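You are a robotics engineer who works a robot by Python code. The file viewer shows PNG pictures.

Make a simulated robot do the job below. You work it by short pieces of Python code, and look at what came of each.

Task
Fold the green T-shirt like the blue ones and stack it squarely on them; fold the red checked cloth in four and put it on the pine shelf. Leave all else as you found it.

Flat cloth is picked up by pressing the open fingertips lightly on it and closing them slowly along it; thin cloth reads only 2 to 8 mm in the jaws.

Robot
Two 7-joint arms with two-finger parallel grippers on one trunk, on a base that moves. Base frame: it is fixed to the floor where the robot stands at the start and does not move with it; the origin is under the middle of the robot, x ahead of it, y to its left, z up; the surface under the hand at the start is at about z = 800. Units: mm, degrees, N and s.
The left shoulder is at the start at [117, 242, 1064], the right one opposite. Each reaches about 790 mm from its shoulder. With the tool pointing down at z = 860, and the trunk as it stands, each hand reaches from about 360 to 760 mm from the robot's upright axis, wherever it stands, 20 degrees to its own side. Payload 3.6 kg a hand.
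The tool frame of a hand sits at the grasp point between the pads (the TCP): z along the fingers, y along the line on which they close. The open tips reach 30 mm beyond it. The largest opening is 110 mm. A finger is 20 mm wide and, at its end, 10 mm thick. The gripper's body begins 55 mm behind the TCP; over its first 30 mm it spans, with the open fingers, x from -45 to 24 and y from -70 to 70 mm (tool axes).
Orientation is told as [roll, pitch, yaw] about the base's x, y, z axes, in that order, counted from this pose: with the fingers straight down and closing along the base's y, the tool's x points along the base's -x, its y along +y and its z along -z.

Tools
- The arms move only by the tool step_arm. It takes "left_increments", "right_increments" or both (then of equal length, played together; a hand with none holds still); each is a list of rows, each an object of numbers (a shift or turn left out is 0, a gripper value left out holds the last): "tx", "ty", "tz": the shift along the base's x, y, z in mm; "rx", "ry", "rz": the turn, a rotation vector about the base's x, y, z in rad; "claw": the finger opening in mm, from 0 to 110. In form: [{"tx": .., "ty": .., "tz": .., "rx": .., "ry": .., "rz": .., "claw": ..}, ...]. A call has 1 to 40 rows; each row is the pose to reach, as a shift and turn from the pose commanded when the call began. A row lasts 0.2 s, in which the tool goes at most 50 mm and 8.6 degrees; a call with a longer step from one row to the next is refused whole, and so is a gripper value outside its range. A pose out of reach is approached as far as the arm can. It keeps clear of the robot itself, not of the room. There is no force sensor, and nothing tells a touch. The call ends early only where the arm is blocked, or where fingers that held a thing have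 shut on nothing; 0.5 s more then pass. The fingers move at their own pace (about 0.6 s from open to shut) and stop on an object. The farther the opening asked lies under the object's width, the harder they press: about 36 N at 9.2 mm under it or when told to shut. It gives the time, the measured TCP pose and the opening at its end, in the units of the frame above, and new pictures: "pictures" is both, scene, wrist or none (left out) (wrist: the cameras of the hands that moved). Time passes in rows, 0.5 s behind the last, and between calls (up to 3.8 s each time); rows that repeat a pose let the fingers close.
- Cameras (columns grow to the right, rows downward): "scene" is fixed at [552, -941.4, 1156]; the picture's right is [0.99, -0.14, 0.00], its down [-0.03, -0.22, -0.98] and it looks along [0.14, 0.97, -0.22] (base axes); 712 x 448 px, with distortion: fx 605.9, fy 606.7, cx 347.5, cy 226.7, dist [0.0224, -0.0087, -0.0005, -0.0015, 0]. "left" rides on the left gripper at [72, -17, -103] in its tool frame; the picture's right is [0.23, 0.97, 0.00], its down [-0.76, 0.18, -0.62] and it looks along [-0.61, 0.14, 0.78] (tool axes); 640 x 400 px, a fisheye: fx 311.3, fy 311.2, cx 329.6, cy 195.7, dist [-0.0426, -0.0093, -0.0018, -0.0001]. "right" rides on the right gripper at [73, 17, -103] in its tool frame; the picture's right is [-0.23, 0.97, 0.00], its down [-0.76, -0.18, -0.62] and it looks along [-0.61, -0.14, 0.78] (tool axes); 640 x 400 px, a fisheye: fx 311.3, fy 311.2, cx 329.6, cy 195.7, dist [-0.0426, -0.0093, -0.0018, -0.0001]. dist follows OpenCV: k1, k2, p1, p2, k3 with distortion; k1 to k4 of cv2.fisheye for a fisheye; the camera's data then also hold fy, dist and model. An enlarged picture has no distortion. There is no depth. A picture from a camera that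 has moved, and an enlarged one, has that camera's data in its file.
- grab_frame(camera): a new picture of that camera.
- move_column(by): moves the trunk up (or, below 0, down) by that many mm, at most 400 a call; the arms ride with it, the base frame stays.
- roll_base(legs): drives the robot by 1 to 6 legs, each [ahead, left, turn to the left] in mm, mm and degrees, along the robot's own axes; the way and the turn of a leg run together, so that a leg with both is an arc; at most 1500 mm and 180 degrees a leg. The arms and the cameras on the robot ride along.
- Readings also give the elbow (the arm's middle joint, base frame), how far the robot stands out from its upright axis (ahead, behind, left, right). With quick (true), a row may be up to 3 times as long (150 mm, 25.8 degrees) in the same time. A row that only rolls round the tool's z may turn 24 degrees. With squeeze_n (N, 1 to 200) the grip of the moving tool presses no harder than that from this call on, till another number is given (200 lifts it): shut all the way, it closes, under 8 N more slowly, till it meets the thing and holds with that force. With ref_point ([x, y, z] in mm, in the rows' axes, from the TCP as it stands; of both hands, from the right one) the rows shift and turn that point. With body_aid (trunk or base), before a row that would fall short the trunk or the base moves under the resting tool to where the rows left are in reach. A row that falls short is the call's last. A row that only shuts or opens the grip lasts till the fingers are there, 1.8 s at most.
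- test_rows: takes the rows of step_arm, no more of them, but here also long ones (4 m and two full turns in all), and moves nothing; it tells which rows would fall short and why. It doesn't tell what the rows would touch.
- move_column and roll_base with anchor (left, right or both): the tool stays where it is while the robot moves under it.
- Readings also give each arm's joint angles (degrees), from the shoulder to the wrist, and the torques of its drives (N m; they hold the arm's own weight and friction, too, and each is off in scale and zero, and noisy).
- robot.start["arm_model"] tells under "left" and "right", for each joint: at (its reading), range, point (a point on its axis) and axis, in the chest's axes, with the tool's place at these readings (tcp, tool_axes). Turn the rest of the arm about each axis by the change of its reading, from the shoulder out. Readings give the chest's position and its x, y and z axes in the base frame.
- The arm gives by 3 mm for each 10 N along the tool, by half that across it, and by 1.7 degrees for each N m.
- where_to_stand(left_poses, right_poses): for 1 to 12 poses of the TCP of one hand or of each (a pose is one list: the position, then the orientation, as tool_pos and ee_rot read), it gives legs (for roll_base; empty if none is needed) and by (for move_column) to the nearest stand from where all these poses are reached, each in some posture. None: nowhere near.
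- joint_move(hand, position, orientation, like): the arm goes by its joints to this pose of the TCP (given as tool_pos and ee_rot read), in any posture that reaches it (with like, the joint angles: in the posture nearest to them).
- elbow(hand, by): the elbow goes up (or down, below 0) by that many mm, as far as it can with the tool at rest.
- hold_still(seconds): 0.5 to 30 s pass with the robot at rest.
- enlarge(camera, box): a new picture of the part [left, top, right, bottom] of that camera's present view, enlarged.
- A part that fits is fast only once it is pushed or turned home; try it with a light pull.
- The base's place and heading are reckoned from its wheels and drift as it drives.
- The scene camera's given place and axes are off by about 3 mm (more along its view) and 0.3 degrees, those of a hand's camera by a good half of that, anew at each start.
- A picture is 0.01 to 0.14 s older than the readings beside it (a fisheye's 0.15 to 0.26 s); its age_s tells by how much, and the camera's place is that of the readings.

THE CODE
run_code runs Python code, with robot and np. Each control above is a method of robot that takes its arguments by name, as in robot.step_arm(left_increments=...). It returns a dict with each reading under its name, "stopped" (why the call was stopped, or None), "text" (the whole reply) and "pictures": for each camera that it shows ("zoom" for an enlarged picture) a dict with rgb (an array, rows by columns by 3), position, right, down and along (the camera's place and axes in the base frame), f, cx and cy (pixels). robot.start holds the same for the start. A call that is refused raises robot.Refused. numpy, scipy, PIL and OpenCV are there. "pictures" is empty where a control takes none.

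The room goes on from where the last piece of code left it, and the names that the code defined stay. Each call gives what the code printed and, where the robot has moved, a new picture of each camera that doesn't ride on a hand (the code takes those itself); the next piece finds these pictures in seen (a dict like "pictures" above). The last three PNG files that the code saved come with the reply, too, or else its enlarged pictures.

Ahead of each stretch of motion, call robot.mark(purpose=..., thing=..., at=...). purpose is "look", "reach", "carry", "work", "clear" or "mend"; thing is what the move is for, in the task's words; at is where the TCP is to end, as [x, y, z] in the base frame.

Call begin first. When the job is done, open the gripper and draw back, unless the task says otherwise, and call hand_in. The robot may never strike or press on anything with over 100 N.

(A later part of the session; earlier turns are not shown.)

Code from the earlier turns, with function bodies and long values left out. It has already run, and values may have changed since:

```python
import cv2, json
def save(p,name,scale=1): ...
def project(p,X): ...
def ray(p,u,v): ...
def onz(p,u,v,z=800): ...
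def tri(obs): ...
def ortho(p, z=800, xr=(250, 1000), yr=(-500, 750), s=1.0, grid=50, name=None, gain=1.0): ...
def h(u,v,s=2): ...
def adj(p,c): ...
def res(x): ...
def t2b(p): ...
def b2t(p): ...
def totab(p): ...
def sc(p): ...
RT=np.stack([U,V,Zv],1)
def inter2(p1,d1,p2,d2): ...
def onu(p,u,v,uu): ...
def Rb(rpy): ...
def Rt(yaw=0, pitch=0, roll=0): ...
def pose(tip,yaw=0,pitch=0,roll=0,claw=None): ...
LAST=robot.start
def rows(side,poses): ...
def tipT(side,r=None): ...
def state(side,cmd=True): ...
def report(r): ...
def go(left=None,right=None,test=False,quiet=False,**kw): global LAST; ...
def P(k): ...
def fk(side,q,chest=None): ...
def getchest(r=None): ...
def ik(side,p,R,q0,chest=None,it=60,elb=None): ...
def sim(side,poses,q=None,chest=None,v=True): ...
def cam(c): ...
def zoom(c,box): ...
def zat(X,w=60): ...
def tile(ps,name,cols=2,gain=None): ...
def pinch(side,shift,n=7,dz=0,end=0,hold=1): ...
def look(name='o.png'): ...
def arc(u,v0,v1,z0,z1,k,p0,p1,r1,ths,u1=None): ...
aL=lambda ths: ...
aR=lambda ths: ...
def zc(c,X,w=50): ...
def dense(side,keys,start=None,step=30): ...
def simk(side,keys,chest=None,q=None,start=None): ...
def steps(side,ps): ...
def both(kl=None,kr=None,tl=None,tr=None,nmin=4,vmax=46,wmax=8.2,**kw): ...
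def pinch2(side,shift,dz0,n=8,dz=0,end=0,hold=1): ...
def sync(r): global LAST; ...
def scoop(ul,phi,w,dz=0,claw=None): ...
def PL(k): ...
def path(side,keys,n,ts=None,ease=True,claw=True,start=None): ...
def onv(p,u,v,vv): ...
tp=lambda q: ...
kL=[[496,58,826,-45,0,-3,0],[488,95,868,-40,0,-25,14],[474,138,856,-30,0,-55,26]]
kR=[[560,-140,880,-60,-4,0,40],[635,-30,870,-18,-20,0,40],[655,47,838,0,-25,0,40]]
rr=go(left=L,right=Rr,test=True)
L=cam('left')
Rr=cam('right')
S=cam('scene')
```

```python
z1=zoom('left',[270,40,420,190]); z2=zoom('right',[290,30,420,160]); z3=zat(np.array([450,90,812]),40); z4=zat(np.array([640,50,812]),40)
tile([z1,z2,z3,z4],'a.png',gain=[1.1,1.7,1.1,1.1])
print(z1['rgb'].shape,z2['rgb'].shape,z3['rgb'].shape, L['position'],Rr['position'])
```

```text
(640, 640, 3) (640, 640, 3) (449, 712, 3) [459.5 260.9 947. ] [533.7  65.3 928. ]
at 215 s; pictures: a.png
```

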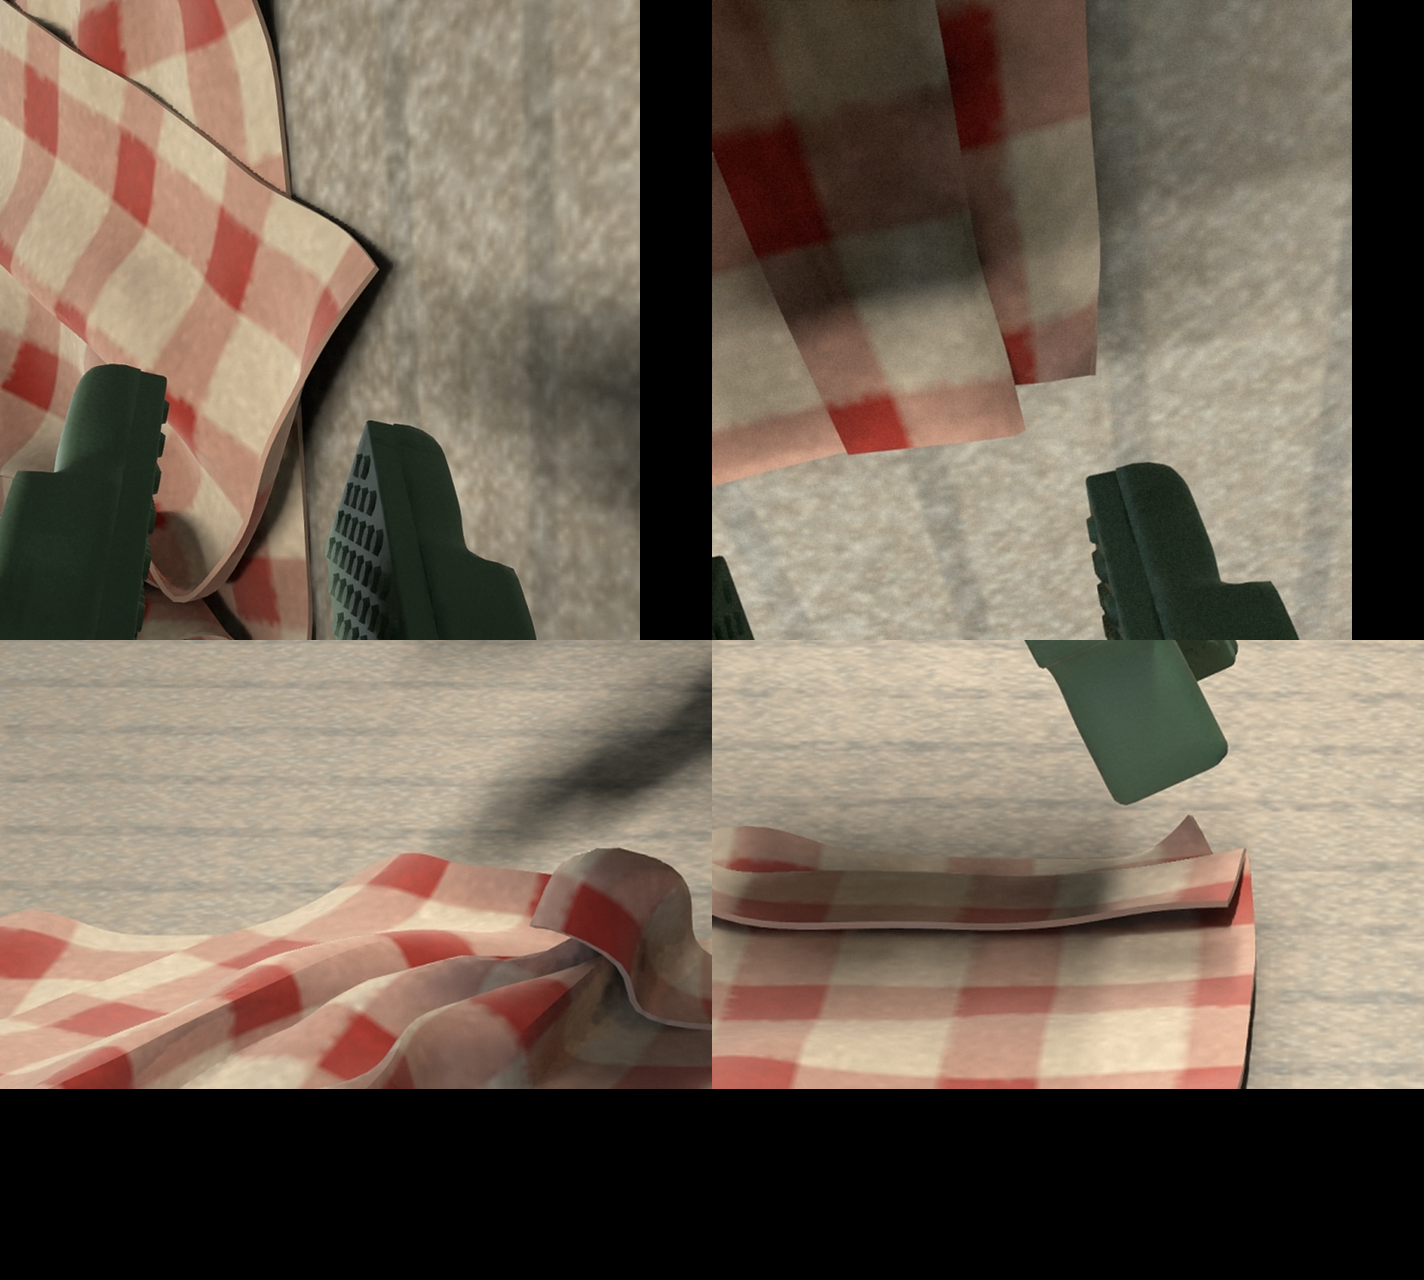

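```python
print('X',tri([(z1,378,266),(z3,403,213)]))
print('loop',tri([(z1,180,598),(z3,533,286)]))
for (a,b) in [(378,266),(340,320),(310,370),(290,420),(262,500),(235,565),(180,598)]:
    print((a,b),[onz(z1,a,b,z).round(0) for z in (805,812,820,828)])
print('bottom edge',[onz(z1,a,b,802).round(0) for a,b in [(270,50),(290,190),(303,420),(310,600)]])
print('Y',tri([(z2,847-712,454),(z4,1228-712,903-640)]),tri([(z2,1025-712,430),(z4,1245-712,850-640)]),tri([(z2,1096-712,375),(z4,1190-712,816-640)]))
```

```text
X (array([448.6, 112.9, 807.1]), [2.997160478371371, 2.997160478371507])
loop (array([498.9,  51.7, 816.5]), [8.752932864405865, 8.752932864405867])
(378, 266) [array([445., 109., 805.]), array([446., 117., 812.]), array([447., 125., 820.]), array([448., 134., 828.])]
(340, 320) [array([454.,  99., 805.]), array([454., 107., 812.]), array([454., 116., 820.]), array([454., 125., 828.])]
(310, 370) [array([462.,  89., 805.]), array([462.,  98., 812.]), array([462., 107., 820.]), array([461., 117., 828.])]
(290, 420) [array([471.,  82., 805.]), array([470.,  91., 812.]), array([470., 101., 820.]), array([469., 111., 828.])]
(262, 500) [array([487.,  71., 805.]), array([486.,  80., 812.]), array([484.,  91., 820.]), array([483., 102., 828.])]
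(235, 565) [array([502.,  59., 805.]), array([500.,  69., 812.]), array([497.,  80., 820.]), array([495.,  92., 828.])]
(180, 598) [array([512.,  35., 805.]), array([509.,  47., 812.]), array([506.,  59., 820.]), array([503.,  72., 828.])]
bottom edge [array([405.,  81., 802.]), array([429.,  84., 802.]), array([471.,  82., 802.]), array([508.,  80., 802.])]
Y (array([667.3,  40.3, 808.7]), [1.426219815662648, 1.4262198156627337]) (array([669.7,  64.9, 809.1]), [1.262249520349024, 1.2622495203491715]) (array([659.6,  75. , 811.6]), [1.1649773142422377, 1.1649773142421036])
at 215 s; pictures: none, as the robot has not moved
```

```python
z5=zoom('left',[320,70,385,135]); save(z5,'a.png',1.5)
z6=zoom('left',[350,60,520,200]); save(z6,'b.png',1)
def fingers(side,k=None):
    k=state(side) if k is None else np.array(k,float)
    p,R,c=P(k); R=RT.T@R; t=k[:3]; out={}
    for s in(-1,1):
        out[s]=[ (t+s*R[:,1]*(k[6]/2+d)+x*R[:,0]).round(1) for d in(0,10) for x in(-10,10)]
    return out
print(fingers('left'))
for s,v in fingers('left').items(): print(s,project(z1,np.array(v)).round())
print(fingers('right'))
for s,v in fingers('right').items(): print(s,project(z2,np.array(v)).round(),project(z4,np.array(v)).round())
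```

```text
{-1: [array([478.9, 126.5, 866.6]), array([461.6, 136.5, 866.6]), array([476.1, 121.6, 874.8]), array([458.7, 131.6, 874.8])], 1: [array([486.4, 139.5, 845.4]), array([469.1, 149.5, 845.4]), array([489.3, 144.4, 837.2]), array([471.9, 154.4, 837.2])]}
-1 [[145. 520.]
 [172. 387.]
 [ 72. 506.]
 [ 93. 370.]]
1 [[330. 556.]
 [371. 429.]
 [398. 569.]
 [445. 444.]]
{-1: [array([664.1,  27. , 842.2]), array([645.9,  27. , 833.8]), array([664.1,  17. , 842.2]), array([645.9,  17. , 833.8])], 1: [array([664.1,  67. , 842.2]), array([645.9,  67. , 833.8]), array([664.1,  77. , 842.2]), array([645.9,  77. , 833.8])]}
-1 [[ 52. 675.]
 [  0. 535.]
 [-23. 690.]
 [-80. 553.]] [[490. 112.]
 [382. 158.]
 [487. 133.]
 [379. 179.]]
1 [[367. 612.]
 [340. 461.]
 [449. 595.]
 [430. 442.]] [[498.  34.]
 [395.  78.]
 [500.  16.]
 [398.  59.]]
at 215 s; pictures: a.png, b.png
```

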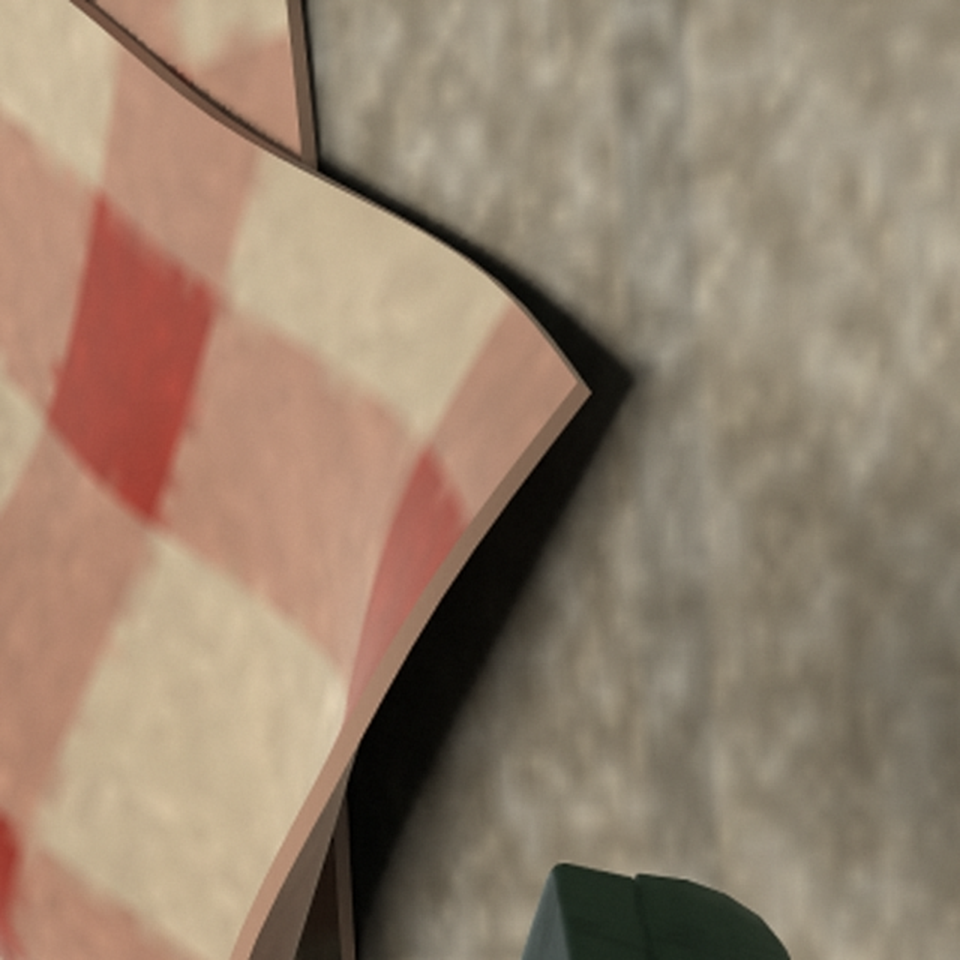

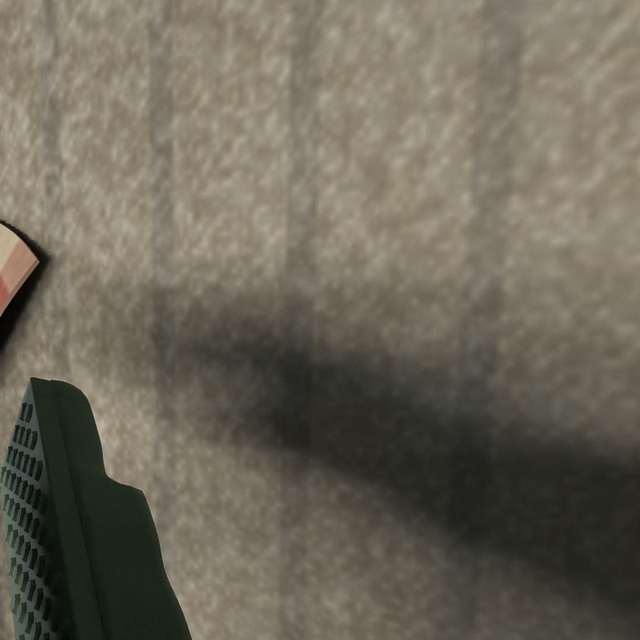

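```python
for (e,s_) in [((590,393),(632,378)),((520,488),(575,490)),((445,600),(510,605)),((370,720),(440,730)),((300,870),(378,880))]:
    sh=onz(z5,s_[0]/1.5,s_[1]/1.5,801); 
    best=min([(np.linalg.norm(onz(z5,e[0]/1.5,e[1]/1.5,z)[1]-sh[1]),z) for z in np.arange(800,830,.5)])
    print(sh.round(1),best[1],onz(z5,e[0]/1.5,e[1]/1.5,best[1]).round(1))
print('hand shadow tip',onz(z6,150,350,801),onz(z6,200,350,801))
print('bottom edge',onz(z5,355/1.5,940/1.5,802),onz(z5,316/1.5,150/1.5,802))
```

```text
[445.3 108.6 801. ] 804.0 [445.9 108.4 804. ]
[450.7 103.5 801. ] 805.0 [450.5 103.3 805. ]
[456.6  97.4 801. ] 806.0 [456.1  97.4 806. ]
[463.5  90.4 801. ] 806.5 [462.5  90.5 806.5]
[472.4  83.4 801. ] 807.0 [471.2  83.2 807. ]
hand shadow tip [466.6 137.  801. ] [467.1 149.4 801. ]
bottom edge [476.   81.9 802. ] [429.4  83.8 802. ]
at 215 s; pictures: none, as the robot has not moved
```

```python
kL=[[458,80,826,-43,0,-12,22]]; kR=[[652,58,824,0,0,0,46]]
Lp,Rp=both(kL,kR,nmin=7)
r=go(Lp,Rp,test=True)
if 'every row' in r['text']:
    robot.mark(purpose='mend',thing='red checked cloth',at=list(map(float,Lp[-1][0])))
    go(Lp,Rp); A=look('a.png')
```

```text
right hand would fall short: row 8 (row 8: joint 2, 7 at its end (1 is at the shoulder); short by 3.0 mm and 4.0 degrees; the last pose is in reach with the trunk moved by -50.0 mm; with body_aid the robot looks for a place from which the rows are in reach)
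at 215 s; pictures: scene
```

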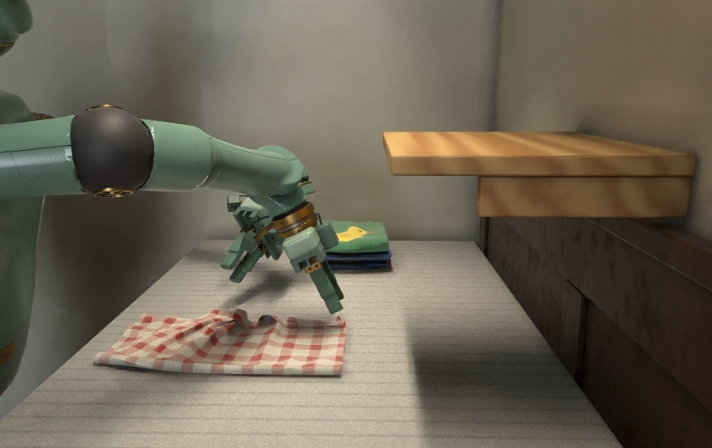

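```python
kL=[[458,80,826,-43,0,-12,22]]; kR=[[650,56,821,0,0,14,44]]
Lp,Rp=both(kL,kR,nmin=7)
r=go(Lp,Rp,test=True)
if 'every row' in r['text']:
    robot.mark(purpose='mend',thing='red checked cloth',at=list(map(float,Lp[-1][0])))
    go(Lp,Rp); A=look('a.png')
```

```text
every row is in reach
t 217.2 stopped None
left tip [458.5  81.1 826.3] ypr [-43.1  -0.1 -12.1] err [0.5 1.1 0.3] open 21.0 elbow [ 391.6  386.4 1070.9] 
   q [107.4, 33.3, -96.5, 109.6, 127.5, -92.9, 59.1] tau [9.15, 0.2, 7.09, -0.29, 0.14, 0.4, 0.0]
right tip [649.8  57.  820.6] ypr [ 0.  -0.2 14.2] err [-0.3  0.9 -0.4] open 43.5 elbow [ 423.1 -177.1 1057.1] 
   q [104.8, -7.1, -97.3, 37.3, -100.8, 89.3, -163.7] tau [18.69, 0.27, 3.61, -0.83, 0.06, -0.28, 0.04]
chest [96.0, -19.2, 1070.7] base [-3.5, -2.7, -8.9] [700.0, 280.0, 450.0, 300.0]
at 217 s; pictures: scene, a.png
```

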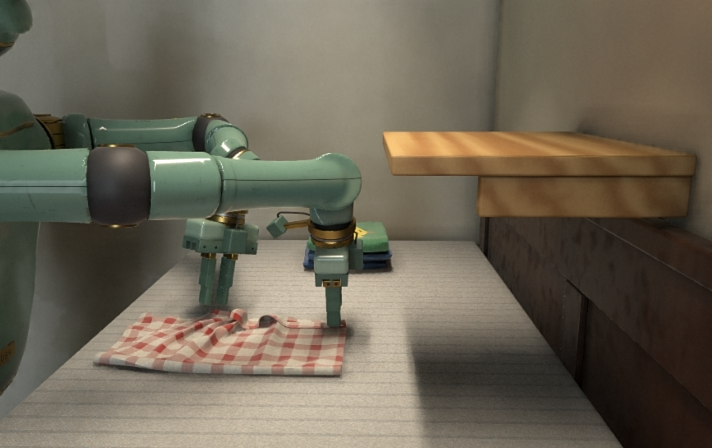

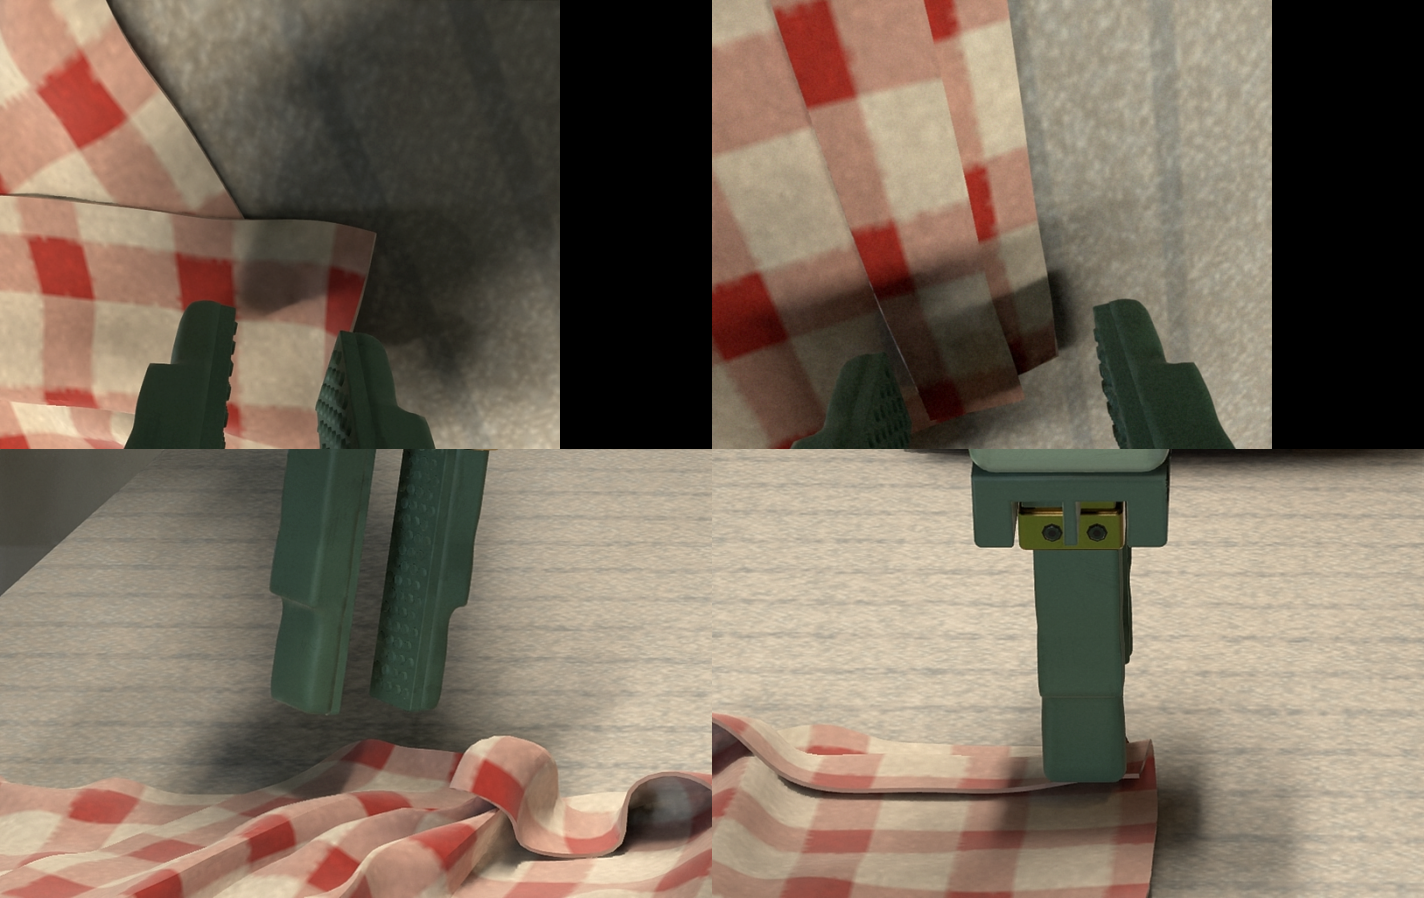

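```python
a0,a1=A[0],A[1]; s=640/560
print('X',tri([(a0,376*s,233*s),(z1,377,266)]),tri([(a0,376*s,233*s),(z3,403,213)]))
print([onz(a0,x*s,y*s,808).round(1) for x,y in[(376,233),(366,275),(354,328)]])
print('bottom edge',[onz(a0,x*s,y*s,803).round(1) for x,y in[(108,0),(180,110),(244,216)]])
print('Y',tri([(a1,(931-712)*s,420*s),(z2,847-712,454)]),'crease',tri([(a1,(1024-712)*s,400*s),(z2,1025-712,430)]),'bot',tri([(a1,(1058-712)*s,355*s),(z2,1096-712,375)]))
print('flap edge',[onz(a1,(x-712)*s,y*s,808).round(1) for x,y in[(773,0),(812,125),(850,232),(890,330),(931,420)]])
for sd,a in(('left',a0),('right',a1)):
    k=np.r_[tipT(sd),state(sd)[3:6],LAST[sd+'_opening']]
    f=fingers(sd,k); print(f)
    for q,v in f.items(): print(q,(project(a,np.array(v))/s).round().tolist())
tile([ortho(cam('left'),808,(400,520),(30,150),5,10,gain=1.2),ortho(cam('right'),808,(580,700),(0,120),5,10,gain=1.8)],'b.png')
```

```text
X (array([446.1, 108.1, 804.5]), [0.7713356506228635, 0.7713356506228062]) (array([449.4, 109.2, 807. ]), [3.145400527845933, 3.1454005278460255])
[array([446.1, 108.5, 808. ]), array([453.6, 102.6, 808. ]), array([464.1,  94.4, 808. ])]
bottom edge [array([380.9,  78.3, 803. ]), array([404.6,  80.5, 803. ]), array([430.1,  81.8, 803. ])]
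Y (array([669.6,  39.8, 805.1]), [0.5661257761055025, 0.5661257761054472]) crease (array([673.4,  64.8, 804.5]), [0.41251019204368977, 0.4125101920437892]) bot (array([661.5,  75.2, 808.5]), [0.35448495696131543, 0.35448495696141474])
flap edge [array([578.1,  38.3, 808. ]), array([597.8,  37.3, 808. ]), array([618.4,  37.2, 808. ]), array([641.7,  38.2, 808. ]), array([668.1,  40.3, 808. ])]
{-1: [array([458.8,  66.7, 828.4]), array([444.2,  80.4, 828.4]), array([452.1,  59.6, 830.5]), array([437.5,  73.2, 830.5])], 1: [array([472.8,  81.8, 824.1]), array([458.2,  95.4, 824.1]), array([479.5,  88.9, 822. ]), array([464.8, 102.6, 822. ])]}
-1 [[226.0, 391.0], [243.0, 313.0], [183.0, 382.0], [196.0, 303.0]]
1 [[314.0, 408.0], [338.0, 333.0], [355.0, 417.0], [382.0, 342.0]]
{-1: [array([659.8,  35.9, 815.4]), array([639.8,  35.9, 815.4]), array([659.8,  26.2, 812.9]), array([639.8,  26.2, 812.9])], 1: [array([659.8,  78.1, 825.9]), array([639.8,  78.1, 825.9]), array([659.8,  87.8, 828.3]), array([639.8,  87.8, 828.3])]}
-1 [[197.0, 413.0], [169.0, 339.0], [157.0, 421.0], [126.0, 348.0]]
1 [[380.0, 377.0], [367.0, 296.0], [424.0, 368.0], [415.0, 286.0]]
at 217 s; pictures: b.png
```

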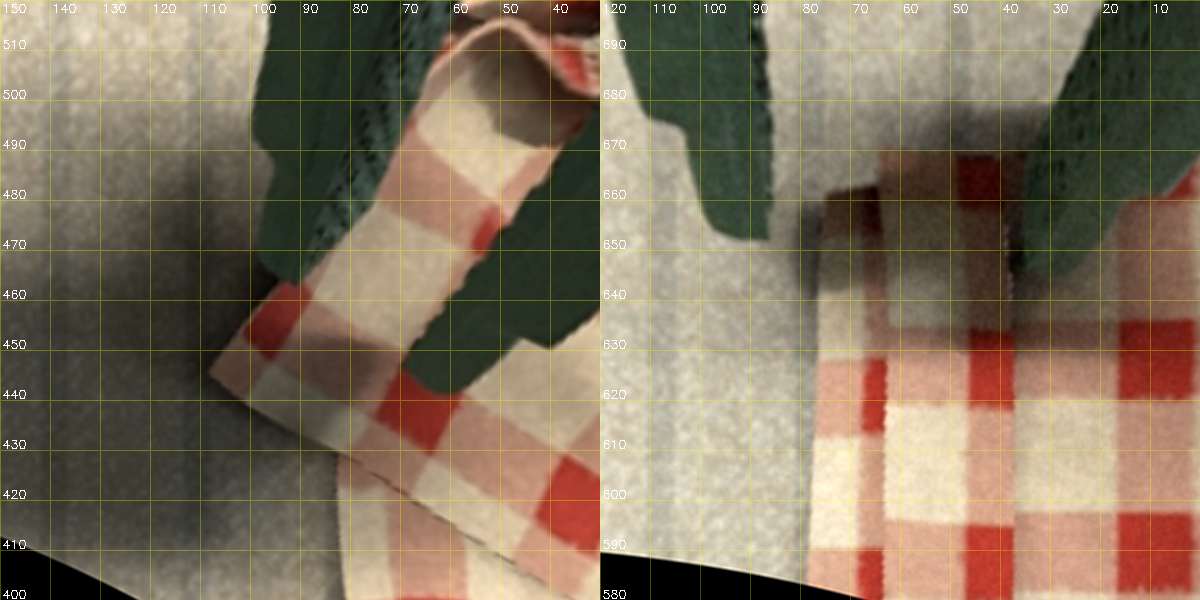

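```python
def kpad(pt,s,yaw,pitch,roll,g):
    R=RT.T@P([0,0,0,yaw,pitch,roll,g])[1]
    c=np.array(pt,float)-s*R[:,1]*g/2
    return [*c,yaw,pitch,roll,g]
n_=np.array([np.sin(np.radians(39)),np.cos(np.radians(39)),0])
I=np.array([467.3,96.3,802.0])-23*n_
kL=[kpad(I+[0,0,13],-1,-39,0,-3,23),kpad(I,-1,-39,0,0,23)]
kR=[kpad([651,35.8,813],-1,2,-4,8,45),kpad([651,36.6,806.5],-1,2,-4,7,45)]
print(I,np.round(kL,1),np.round(kR,1))
Lp,Rp=both(kL,kR,nmin=5)
r=go(Lp,Rp,test=True)
if 'every row' in r['text']:
    robot.mark(purpose='mend',thing='red checked cloth',at=list(map(float,Lp[-1][0])))
    go(Lp,Rp)
    def look2(name='a.png',w=30):
        f=lambda p:cv2.resize(p['rgb'],(560,560),interpolation=cv2.INTER_AREA) if p['rgb'].shape[0]==640 else p['rgb']
        a=[zoom('left',[270,85,400,190]),zoom('right',[250,85,400,190]),zat(tipT('left')+[0,0,10],w),zat(tipT('right')+[0,0,10],w)]
        tile([f(p) for p in a],name,gain=[1.3,2.2,1.2,1.2]); return a
    A=look2()
```

```text
[452.8  78.4 802. ] [[460.1  87.4 814.4 -39.    0.   -3.   23. ]
 [460.1  87.4 802.  -39.    0.    0.   23. ]] [[650.   58.1 816.1   2.   -4.    8.   45. ]
 [650.   58.9 809.2   2.   -4.    7.   45. ]]
every row is in reach
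t 218.8 stopped None
left tip [459.7  87.9 802.5] ypr [-38.9   0.1   0.1] err [-0.3  0.5  0.5] open 23.8 elbow [ 401.2  365.7 1081.1] 
   q [110.0, 28.9, -103.0, 113.7, 117.3, -94.0, 73.5] tau [9.25, 0.0, 6.23, 0.12, 0.09, 0.28, 0.04]
right tip [650.7  59.7 809.5] ypr [ 2.1 -4.1  6.8] err [0.6 0.9 0.3] open 43.5 elbow [ 416.4 -154.7 1058.9] 
   q [105.5, -11.3, -102.0, 35.5, -104.7, 89.6, -162.7] tau [18.37, 0.18, 3.48, -1.34, -0.05, -0.27, 0.0]
chest [96.0, -19.2, 1070.7] base [-3.5, -2.7, -8.9] [690.0, 280.0, 430.0, 300.0]
at 219 s; pictures: scene, a.png
```

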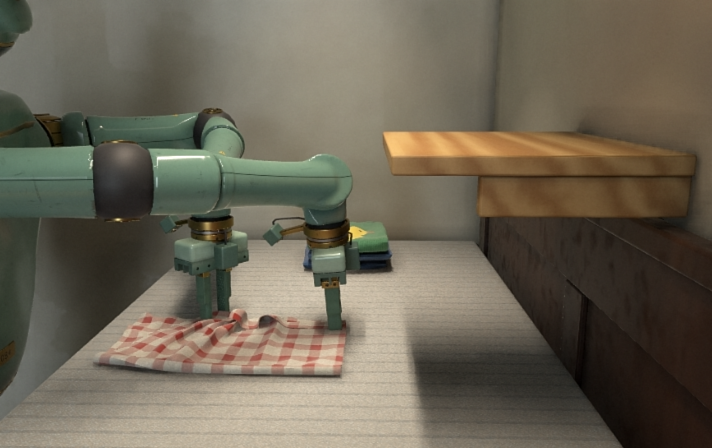

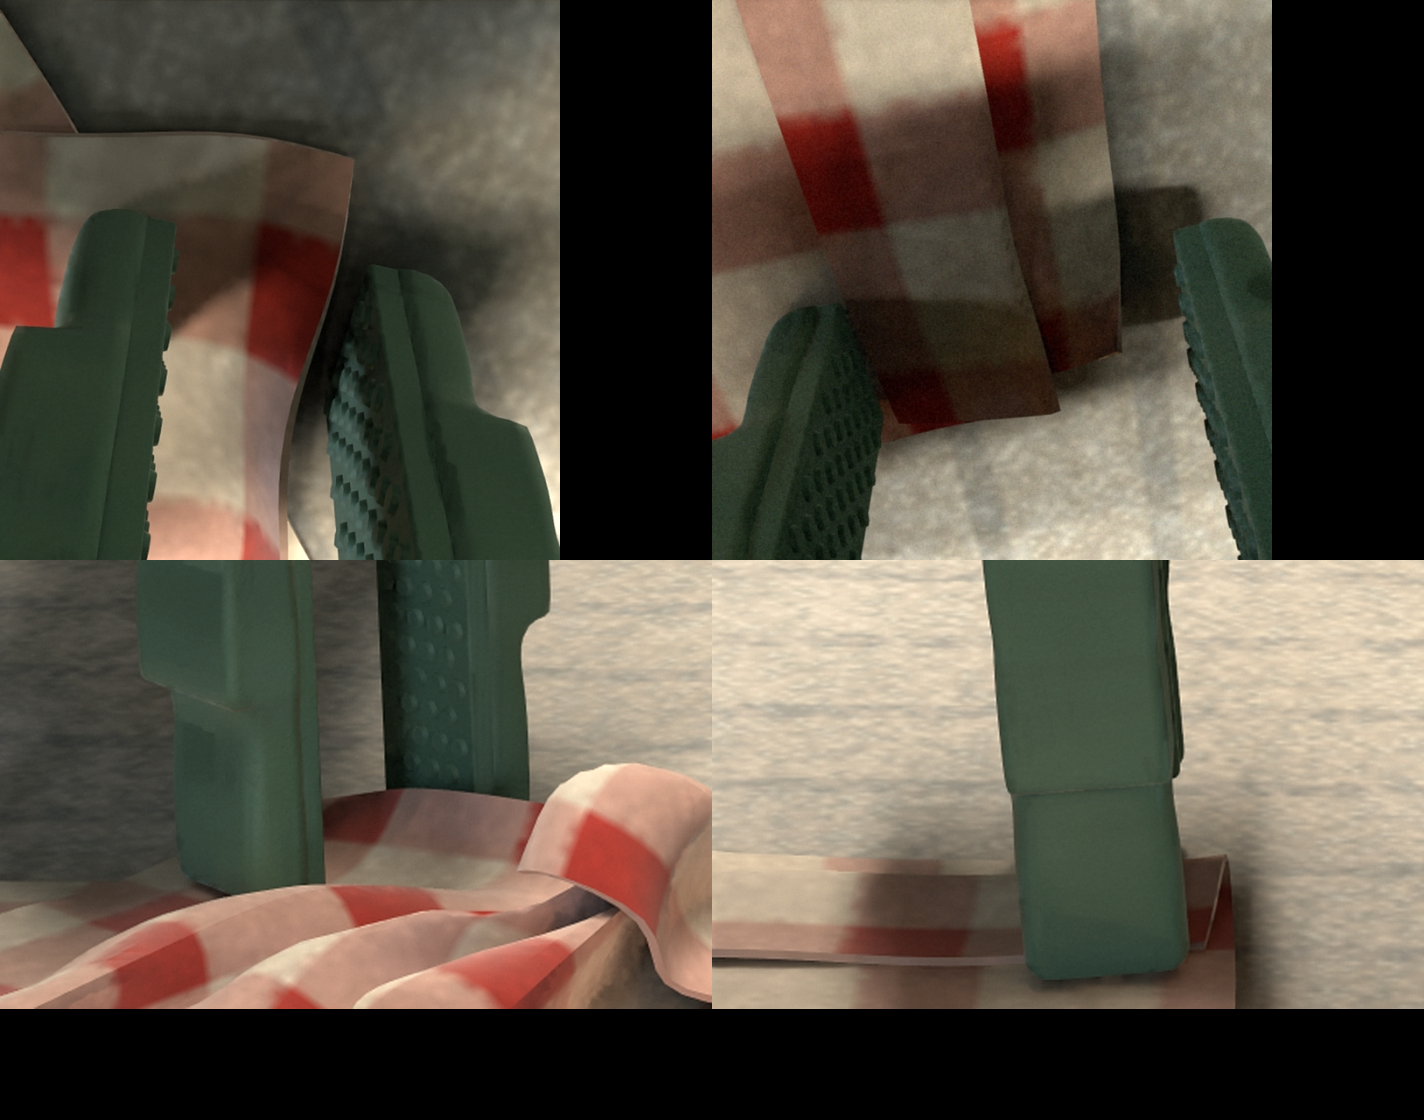

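```python
b1=zoom('right',[255,110,325,180]); b2=zat(np.array([650,38,808]),15)
tile([b1,b2],'a.png',gain=[2.8,1.3])
```

```text
at 219 s; pictures: a.png
```

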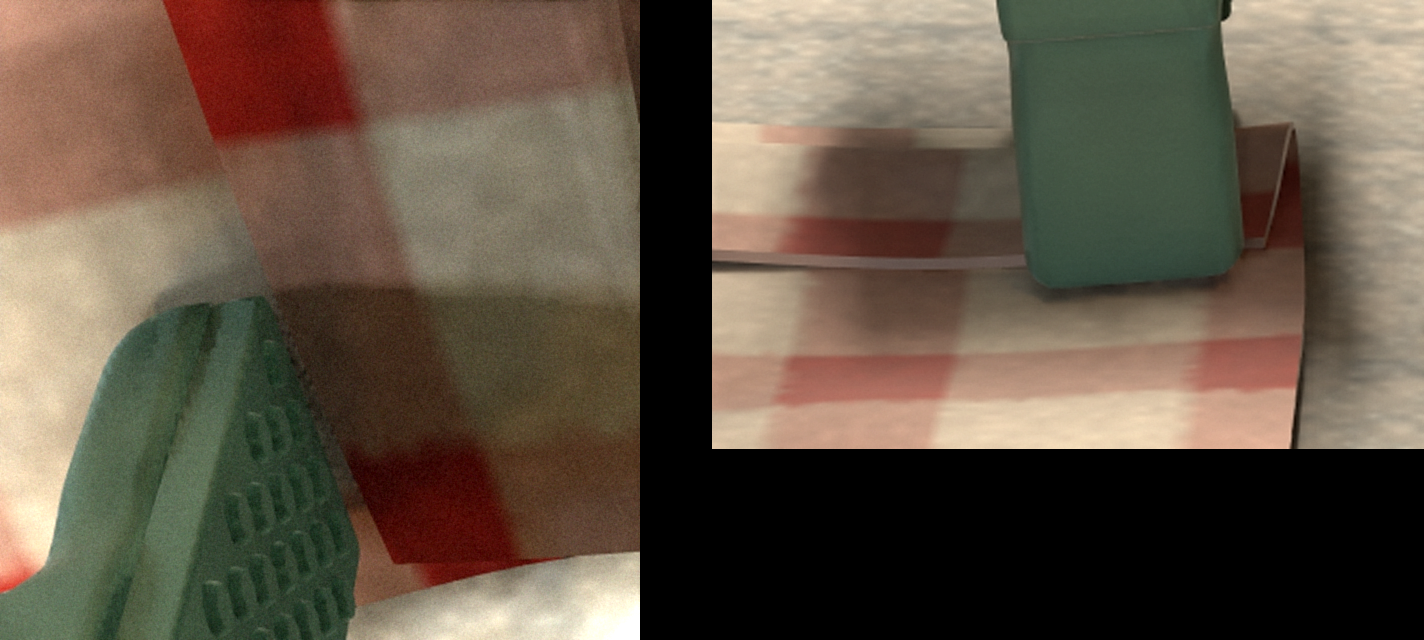

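```python
k0=state('left')
Lp=[]
for g,dz,sh in [(23,0,0),(19.5,0,0.5),(16,0.3,1),(12.5,1.0,1.5),(8.5,1.8,2),(4.5,2.2,2.3),(0,2.4,2.5),(0,2.4,2.5)]:
    k=k0.copy(); k[:3]+=n_*sh; k[2]+=dz; k[6]=g; Lp.append(P(k))
Rp=[P(kpad([651,v,z],-1,2,-4,7,45)) for v,z in [(36.7,805.2),(37.2,805.2),(38.8,806.0),(40.6,808),(42.6,811),(44.8,814.3),(47,817),(48,818)]]
r=go(Lp,Rp,test=True)
if 'every row' in r['text']:
    robot.mark(purpose='mend',thing='red checked cloth',at=list(map(float,Rp[-1][0])))
    go(Lp,Rp); A=look2()
```

```text
every row is in reach
t 225.5 stopped None
left tip [461.6  89.3 804.1] ypr [-39.   0.   0.] err [ 0.  -0.  -0.3] open 2.0 elbow [ 401.3  366.7 1081.9] 
   q [110.2, 29.3, -102.8, 113.5, 117.6, -94.1, 73.0] tau [9.42, -0.48, 6.36, -0.66, 0.01, 0.15, 0.05]
right tip [649.7  70.6 820.9] ypr [ 2.1 -4.2  6.9] err [-0.4  0.4  0.2] open 43.5 elbow [ 412.4 -141.3 1063.2] 
   q [106.4, -14.1, -102.0, 31.8, -104.2, 91.2, -164.3] tau [18.26, -0.09, 2.76, -1.62, 0.0, -0.21, -0.05]
chest [95.9, -19.2, 1070.7] base [-3.5, -2.7, -8.9] [690.0, 280.0, 430.0, 310.0]
at 226 s; pictures: scene, a.png
```

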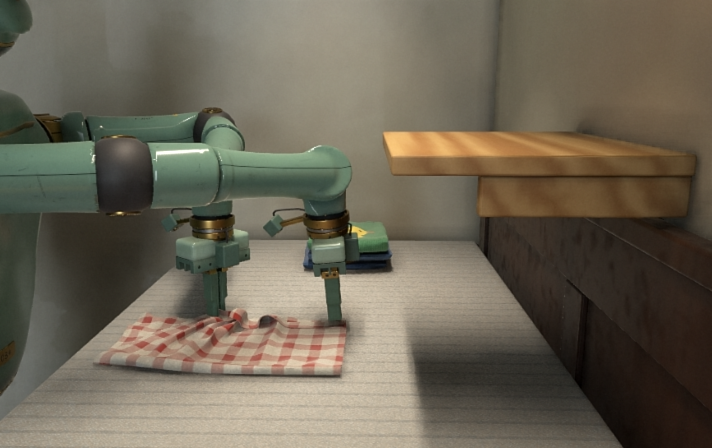

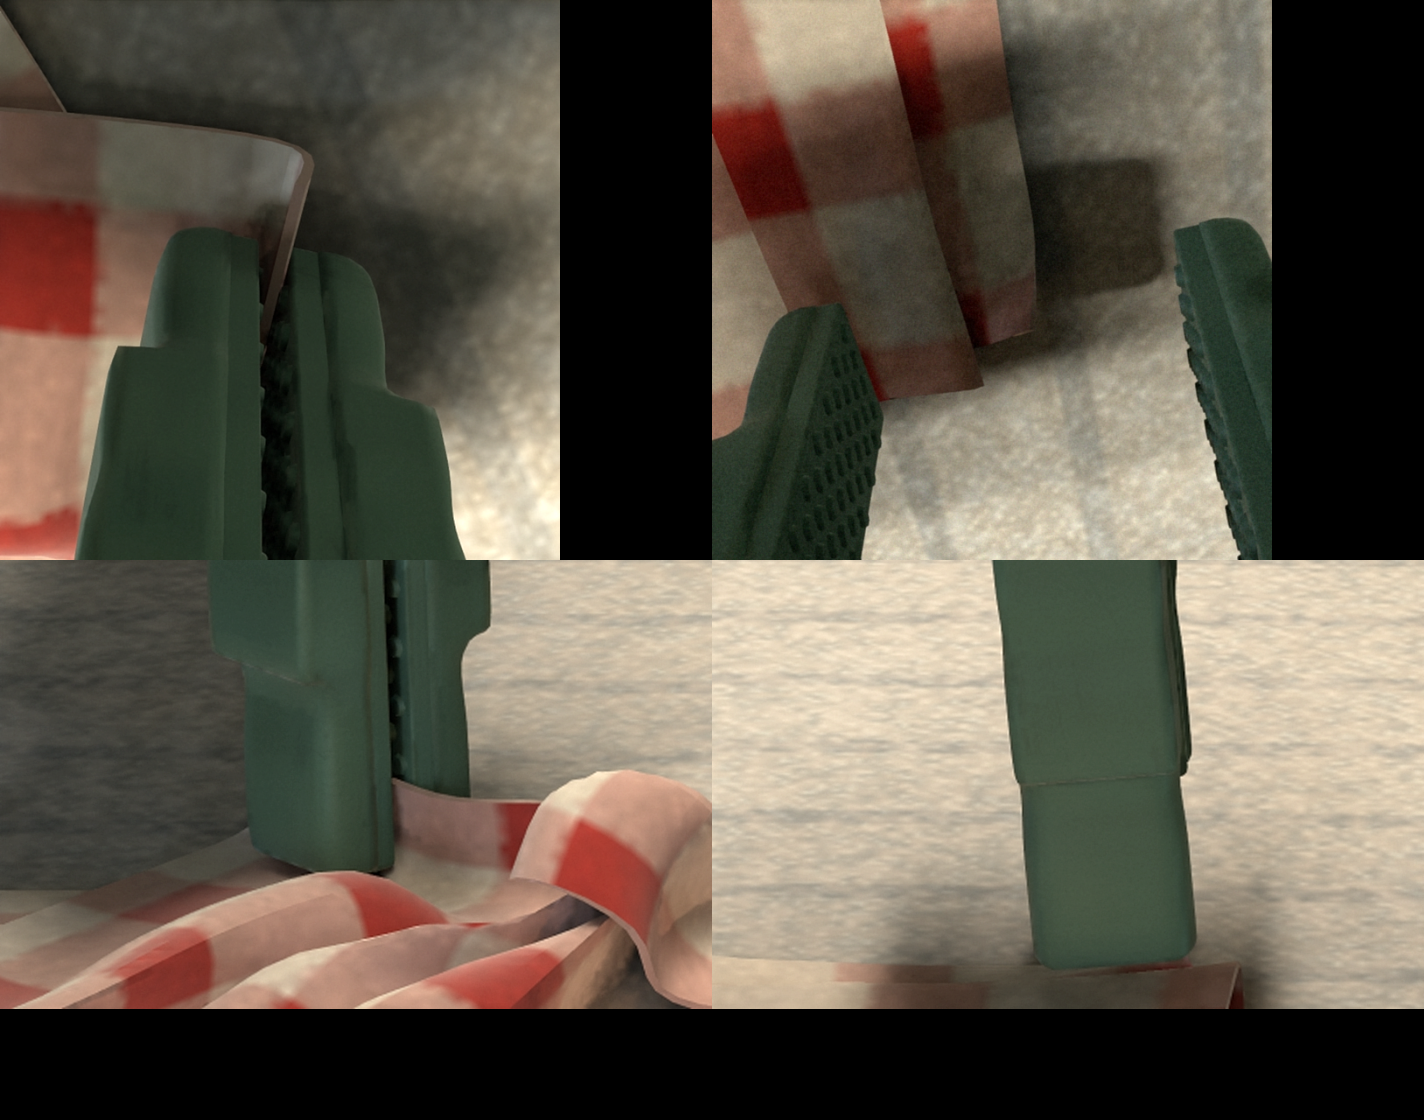

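```python
kL=[[450,88,835,-34,0,0,0],[415,88,866,-18,0,-5,0],[384,88,880,-8,0,-8,0]]
kR=[kpad([647,38,819],-1,1,-4,7,48),kpad([644,30,812],-1,0,-4,7,52)]
Lp,Rp=both(kL,kR,nmin=10)
r=go(Lp,Rp,test=True)
if 'every row' in r['text']:
    robot.mark(purpose='mend',thing='red checked cloth',at=list(map(float,Lp[-1][0])))
    go(Lp,Rp)
    A=[cam('left'),zoom('right',[220,20,440,200]),zat(np.array([500,40,830]),110),zat(np.array([630,50,812]),40)]
    tile([A[0],cv2.resize(A[1]['rgb'],(449,449)),A[2],A[3]],'a.png',gain=[1.1,2,1.1,1.2])
```

```text
every row is in reach
t 228.3 stopped None
left tip [383.9  88.8 880.2] ypr [-8.2 -0.1 -8.1] err [-0.1  0.8  0.2] open 2.0 elbow [ 368.5  404.8 1144.9] 
   q [124.4, 37.1, -102.3, 131.9, 126.0, -84.9, 108.4] tau [8.24, -0.08, 5.58, -1.55, 0.09, 0.21, 0.04]
right tip [644.2  56.3 815.8] ypr [-0.1 -3.9  6.8] err [0.5 0.6 0.6] open 52.5 elbow [ 420.8 -169.2 1065. ] 
   q [106.8, -8.6, -102.0, 41.6, -105.1, 89.4, -157.1] tau [18.2, 0.42, 3.91, -1.45, -0.03, -0.22, -0.04]
chest [96.0, -19.2, 1070.7] base [-3.5, -2.7, -8.9] [680.0, 280.0, 470.0, 300.0]
at 228 s; pictures: scene, a.png
```

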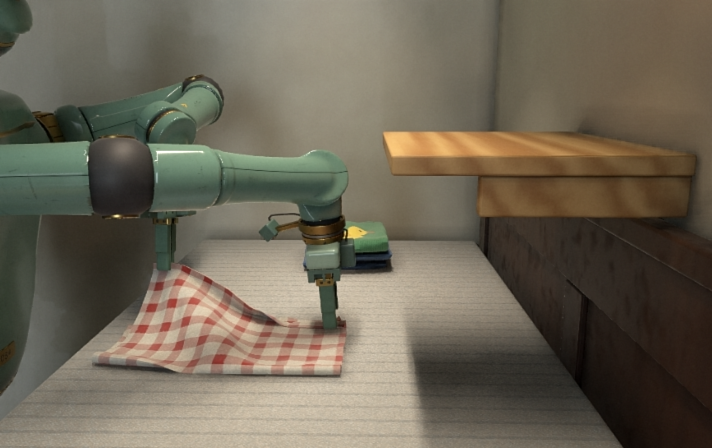

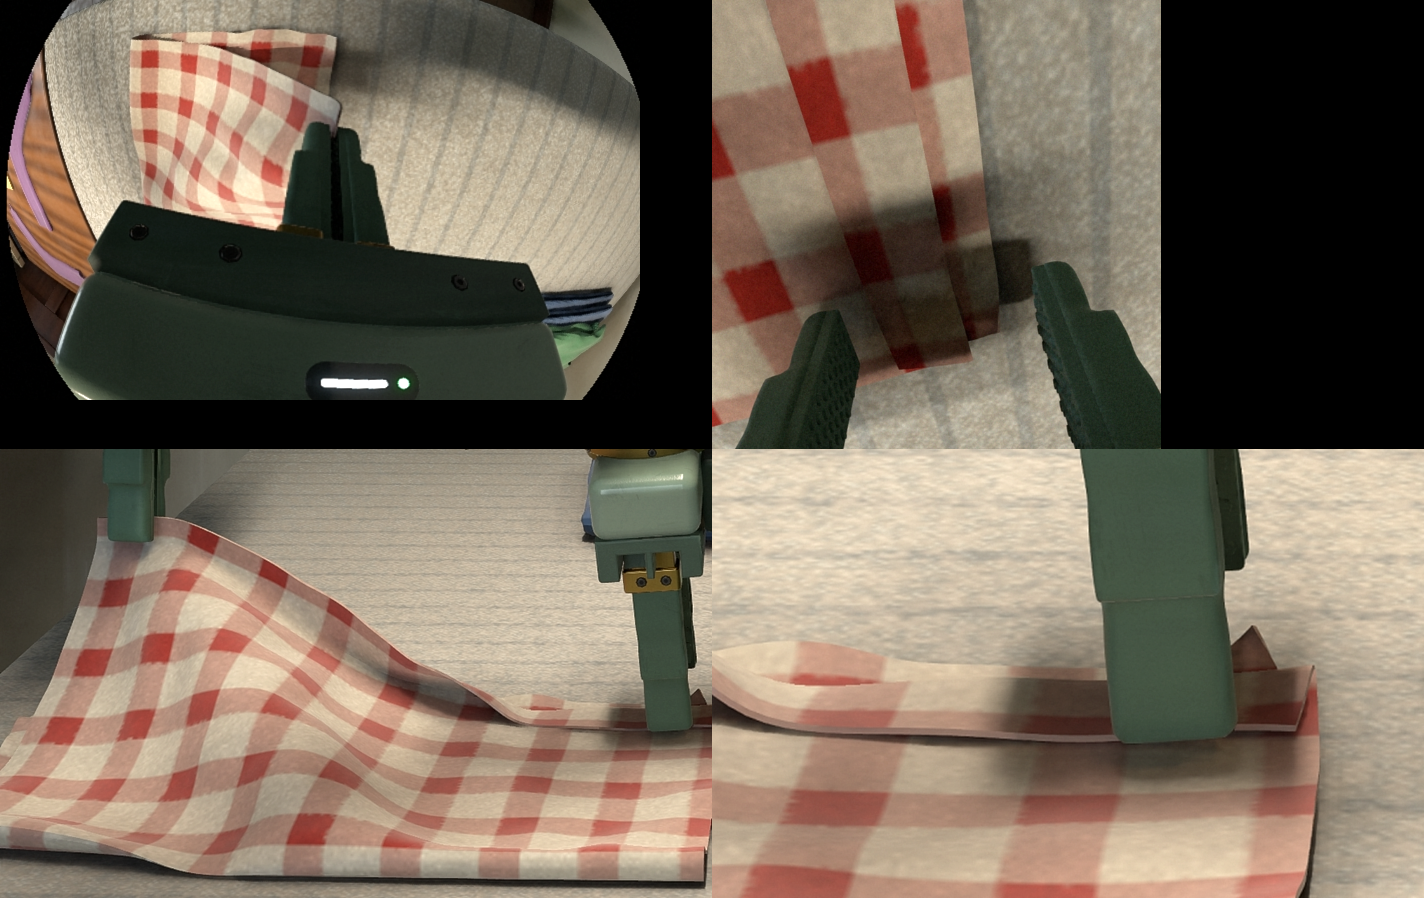

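```python
kL=[[392,74,936,-6,5,-6,0]]
Lp,_=both(kL,None,nmin=7)
r=go(Lp,None,test=True)
def look3(name='a.png'):
    A=[cam('left'),zoom('right',[220,20,440,200]),zat(np.array([500,40,860]),130),zat(np.array([630,50,818]),45)]
    tile([A[0],cv2.resize(A[1]['rgb'],(449,449)),A[2],A[3]],name,gain=[1.1,2,1.1,1.2]); return A
if 'every row' in r['text']:
    robot.mark(purpose='mend',thing='red checked cloth',at=list(map(float,Lp[-1][0])))
    go(Lp,None); A=look3()
```

```text
every row is in reach
t 230.1 stopped None
left tip [391.7  74.4 936. ] ypr [-6.2  4.9 -6. ] err [-0.3  0.4 -0. ] open 2.0 elbow [ 368.6  379.6 1185.2] 
   q [132.0, 31.9, -100.3, 122.3, 144.2, -91.7, 106.9] tau [8.23, -0.55, 5.4, -2.65, 0.04, 0.33, 0.08]
right tip [643.7  56.4 815. ] ypr [-0.1 -3.9  6.8] err [-0.   0.7 -0.2] open 52.5 elbow [ 421.1 -170.2 1064.8] 
   q [106.7, -8.5, -102.0, 41.8, -105.1, 89.3, -157.0] tau [18.06, 0.16, 3.93, -1.36, -0.02, -0.28, -0.05]
chest [95.9, -19.2, 1070.7] base [-3.5, -2.7, -8.9] [680.0, 280.0, 450.0, 300.0]
at 231 s; pictures: scene, a.png
```

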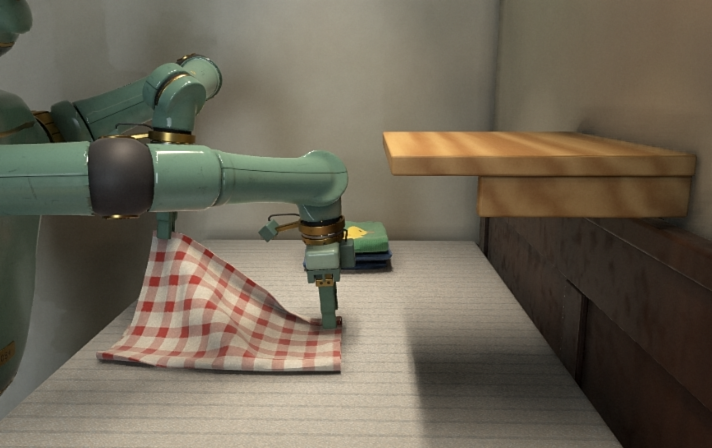

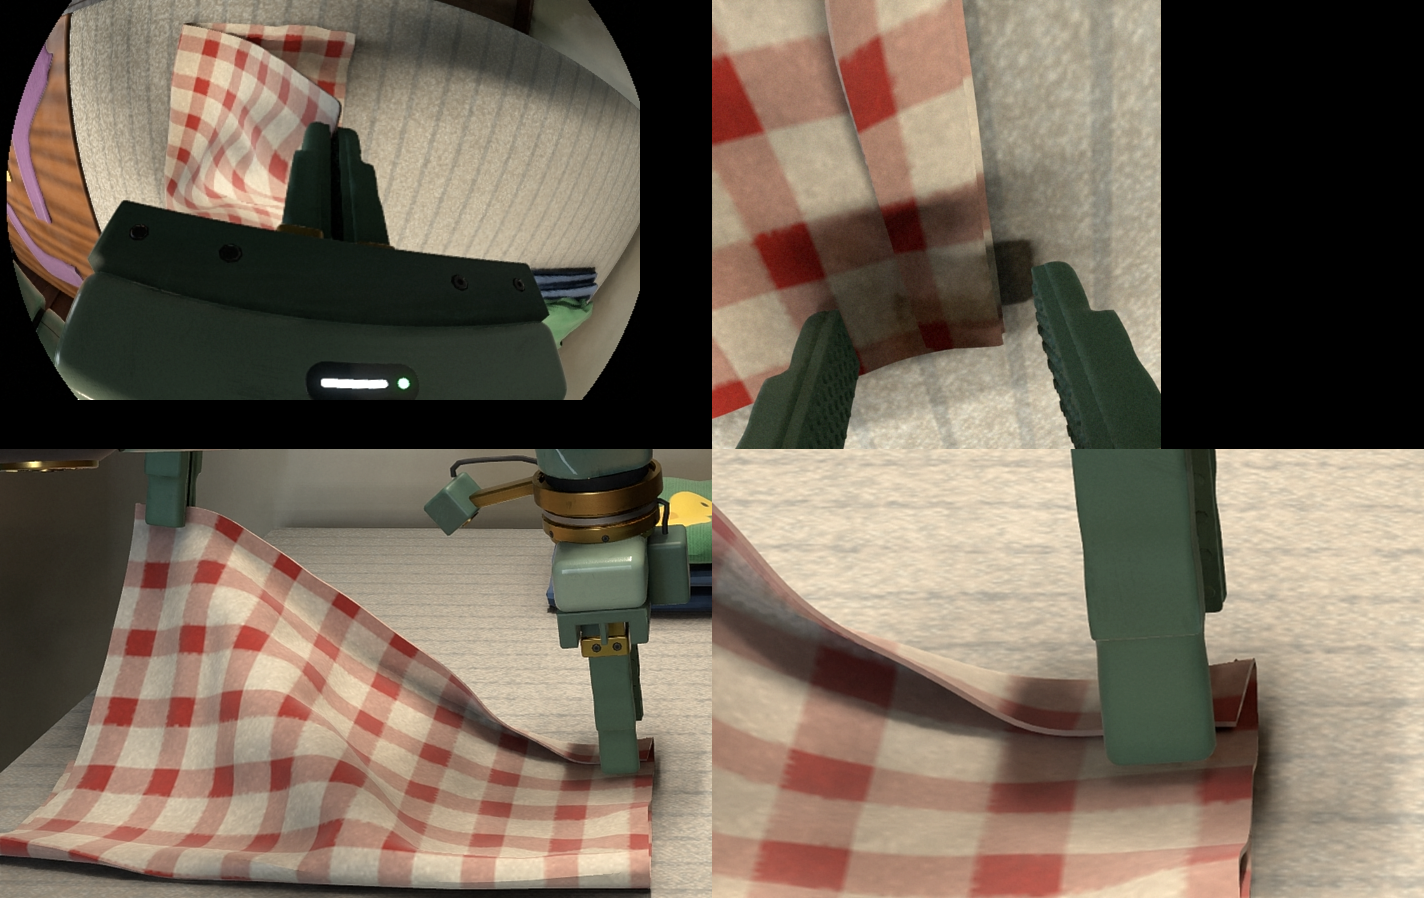

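```python
a1,a3=A[1],A[3]; s=640/449
for (x,y),(X_,Y_) in [((880,207),(1008,721)),((897,253),(1083,734)),((928,348),(1238,723)),((1003,345),(1254,660)),((859,132),(905,662)),((839,70),(825,630))]:
    print(tri([(a1,(x-712)*s,y*s),(a3,X_-712,Y_-449)]))
for nm,p in (('l',A[0]),):
    print([onz(p,x,y,803).round() for x,y in [(355,33),(182,24),(168,190)]])
```

```text
(array([615.4,  50.2, 807.3]), [1.7888906199128742, 1.7888906199127208])
(array([630.3,  50.9, 804.4]), [1.7365915587133511, 1.7365915587133793])
(array([662.1,  51.8, 807.3]), [0.7088995168541361, 0.7088995168540352])
(array([664.7,  75.1, 811.9]), [0.3916355926792642, 0.391635592679376])
(array([594.5,  51.3, 819.1]), [2.1994085827379277, 2.1994085827380383])
(array([580.1,  51.2, 826.1]), [0.7852941378389957, 0.7852941378388236])
[array([340.,  78., 803.]), array([338., -87., 803.]), array([ 534., -117.,  803.])]
at 231 s; pictures: none, as the robot has not moved
```

```python
kL=[[401,60,966,-4,6,-6,0]]
Lp,_=both(kL,None,nmin=5)
r=go(Lp,None,test=True)
if 'every row' in r['text']:
    robot.mark(purpose='mend',thing='red checked cloth',at=list(map(float,Lp[-1][0])))
    go(Lp,None); A=look3()
```

```text
every row is in reach
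t 232.1 stopped None
left tip [400.6  60.7 966.2] ypr [-4.3  6.  -6.2] err [-0.4  0.8  0.2] open 2.0 elbow [ 366.8  365.1 1203. ] 
   q [135.2, 29.1, -99.3, 116.5, 151.0, -94.5, 107.0] tau [8.77, 0.03, 5.83, -2.81, 0.06, 0.26, 0.03]
right tip [643.7  56.4 815. ] ypr [-0.1 -3.9  6.8] err [-0.   0.7 -0.2] open 52.5 elbow [ 421.1 -170.2 1064.8] 
   q [106.7, -8.5, -102.0, 41.8, -105.1, 89.3, -157.0] tau [18.11, 0.38, 3.77, -1.89, -0.1, -0.22, -0.05]
chest [96.0, -19.2, 1070.7] base [-3.5, -2.7, -8.9] [680.0, 280.0, 430.0, 300.0]
at 232 s; pictures: scene, a.png
```

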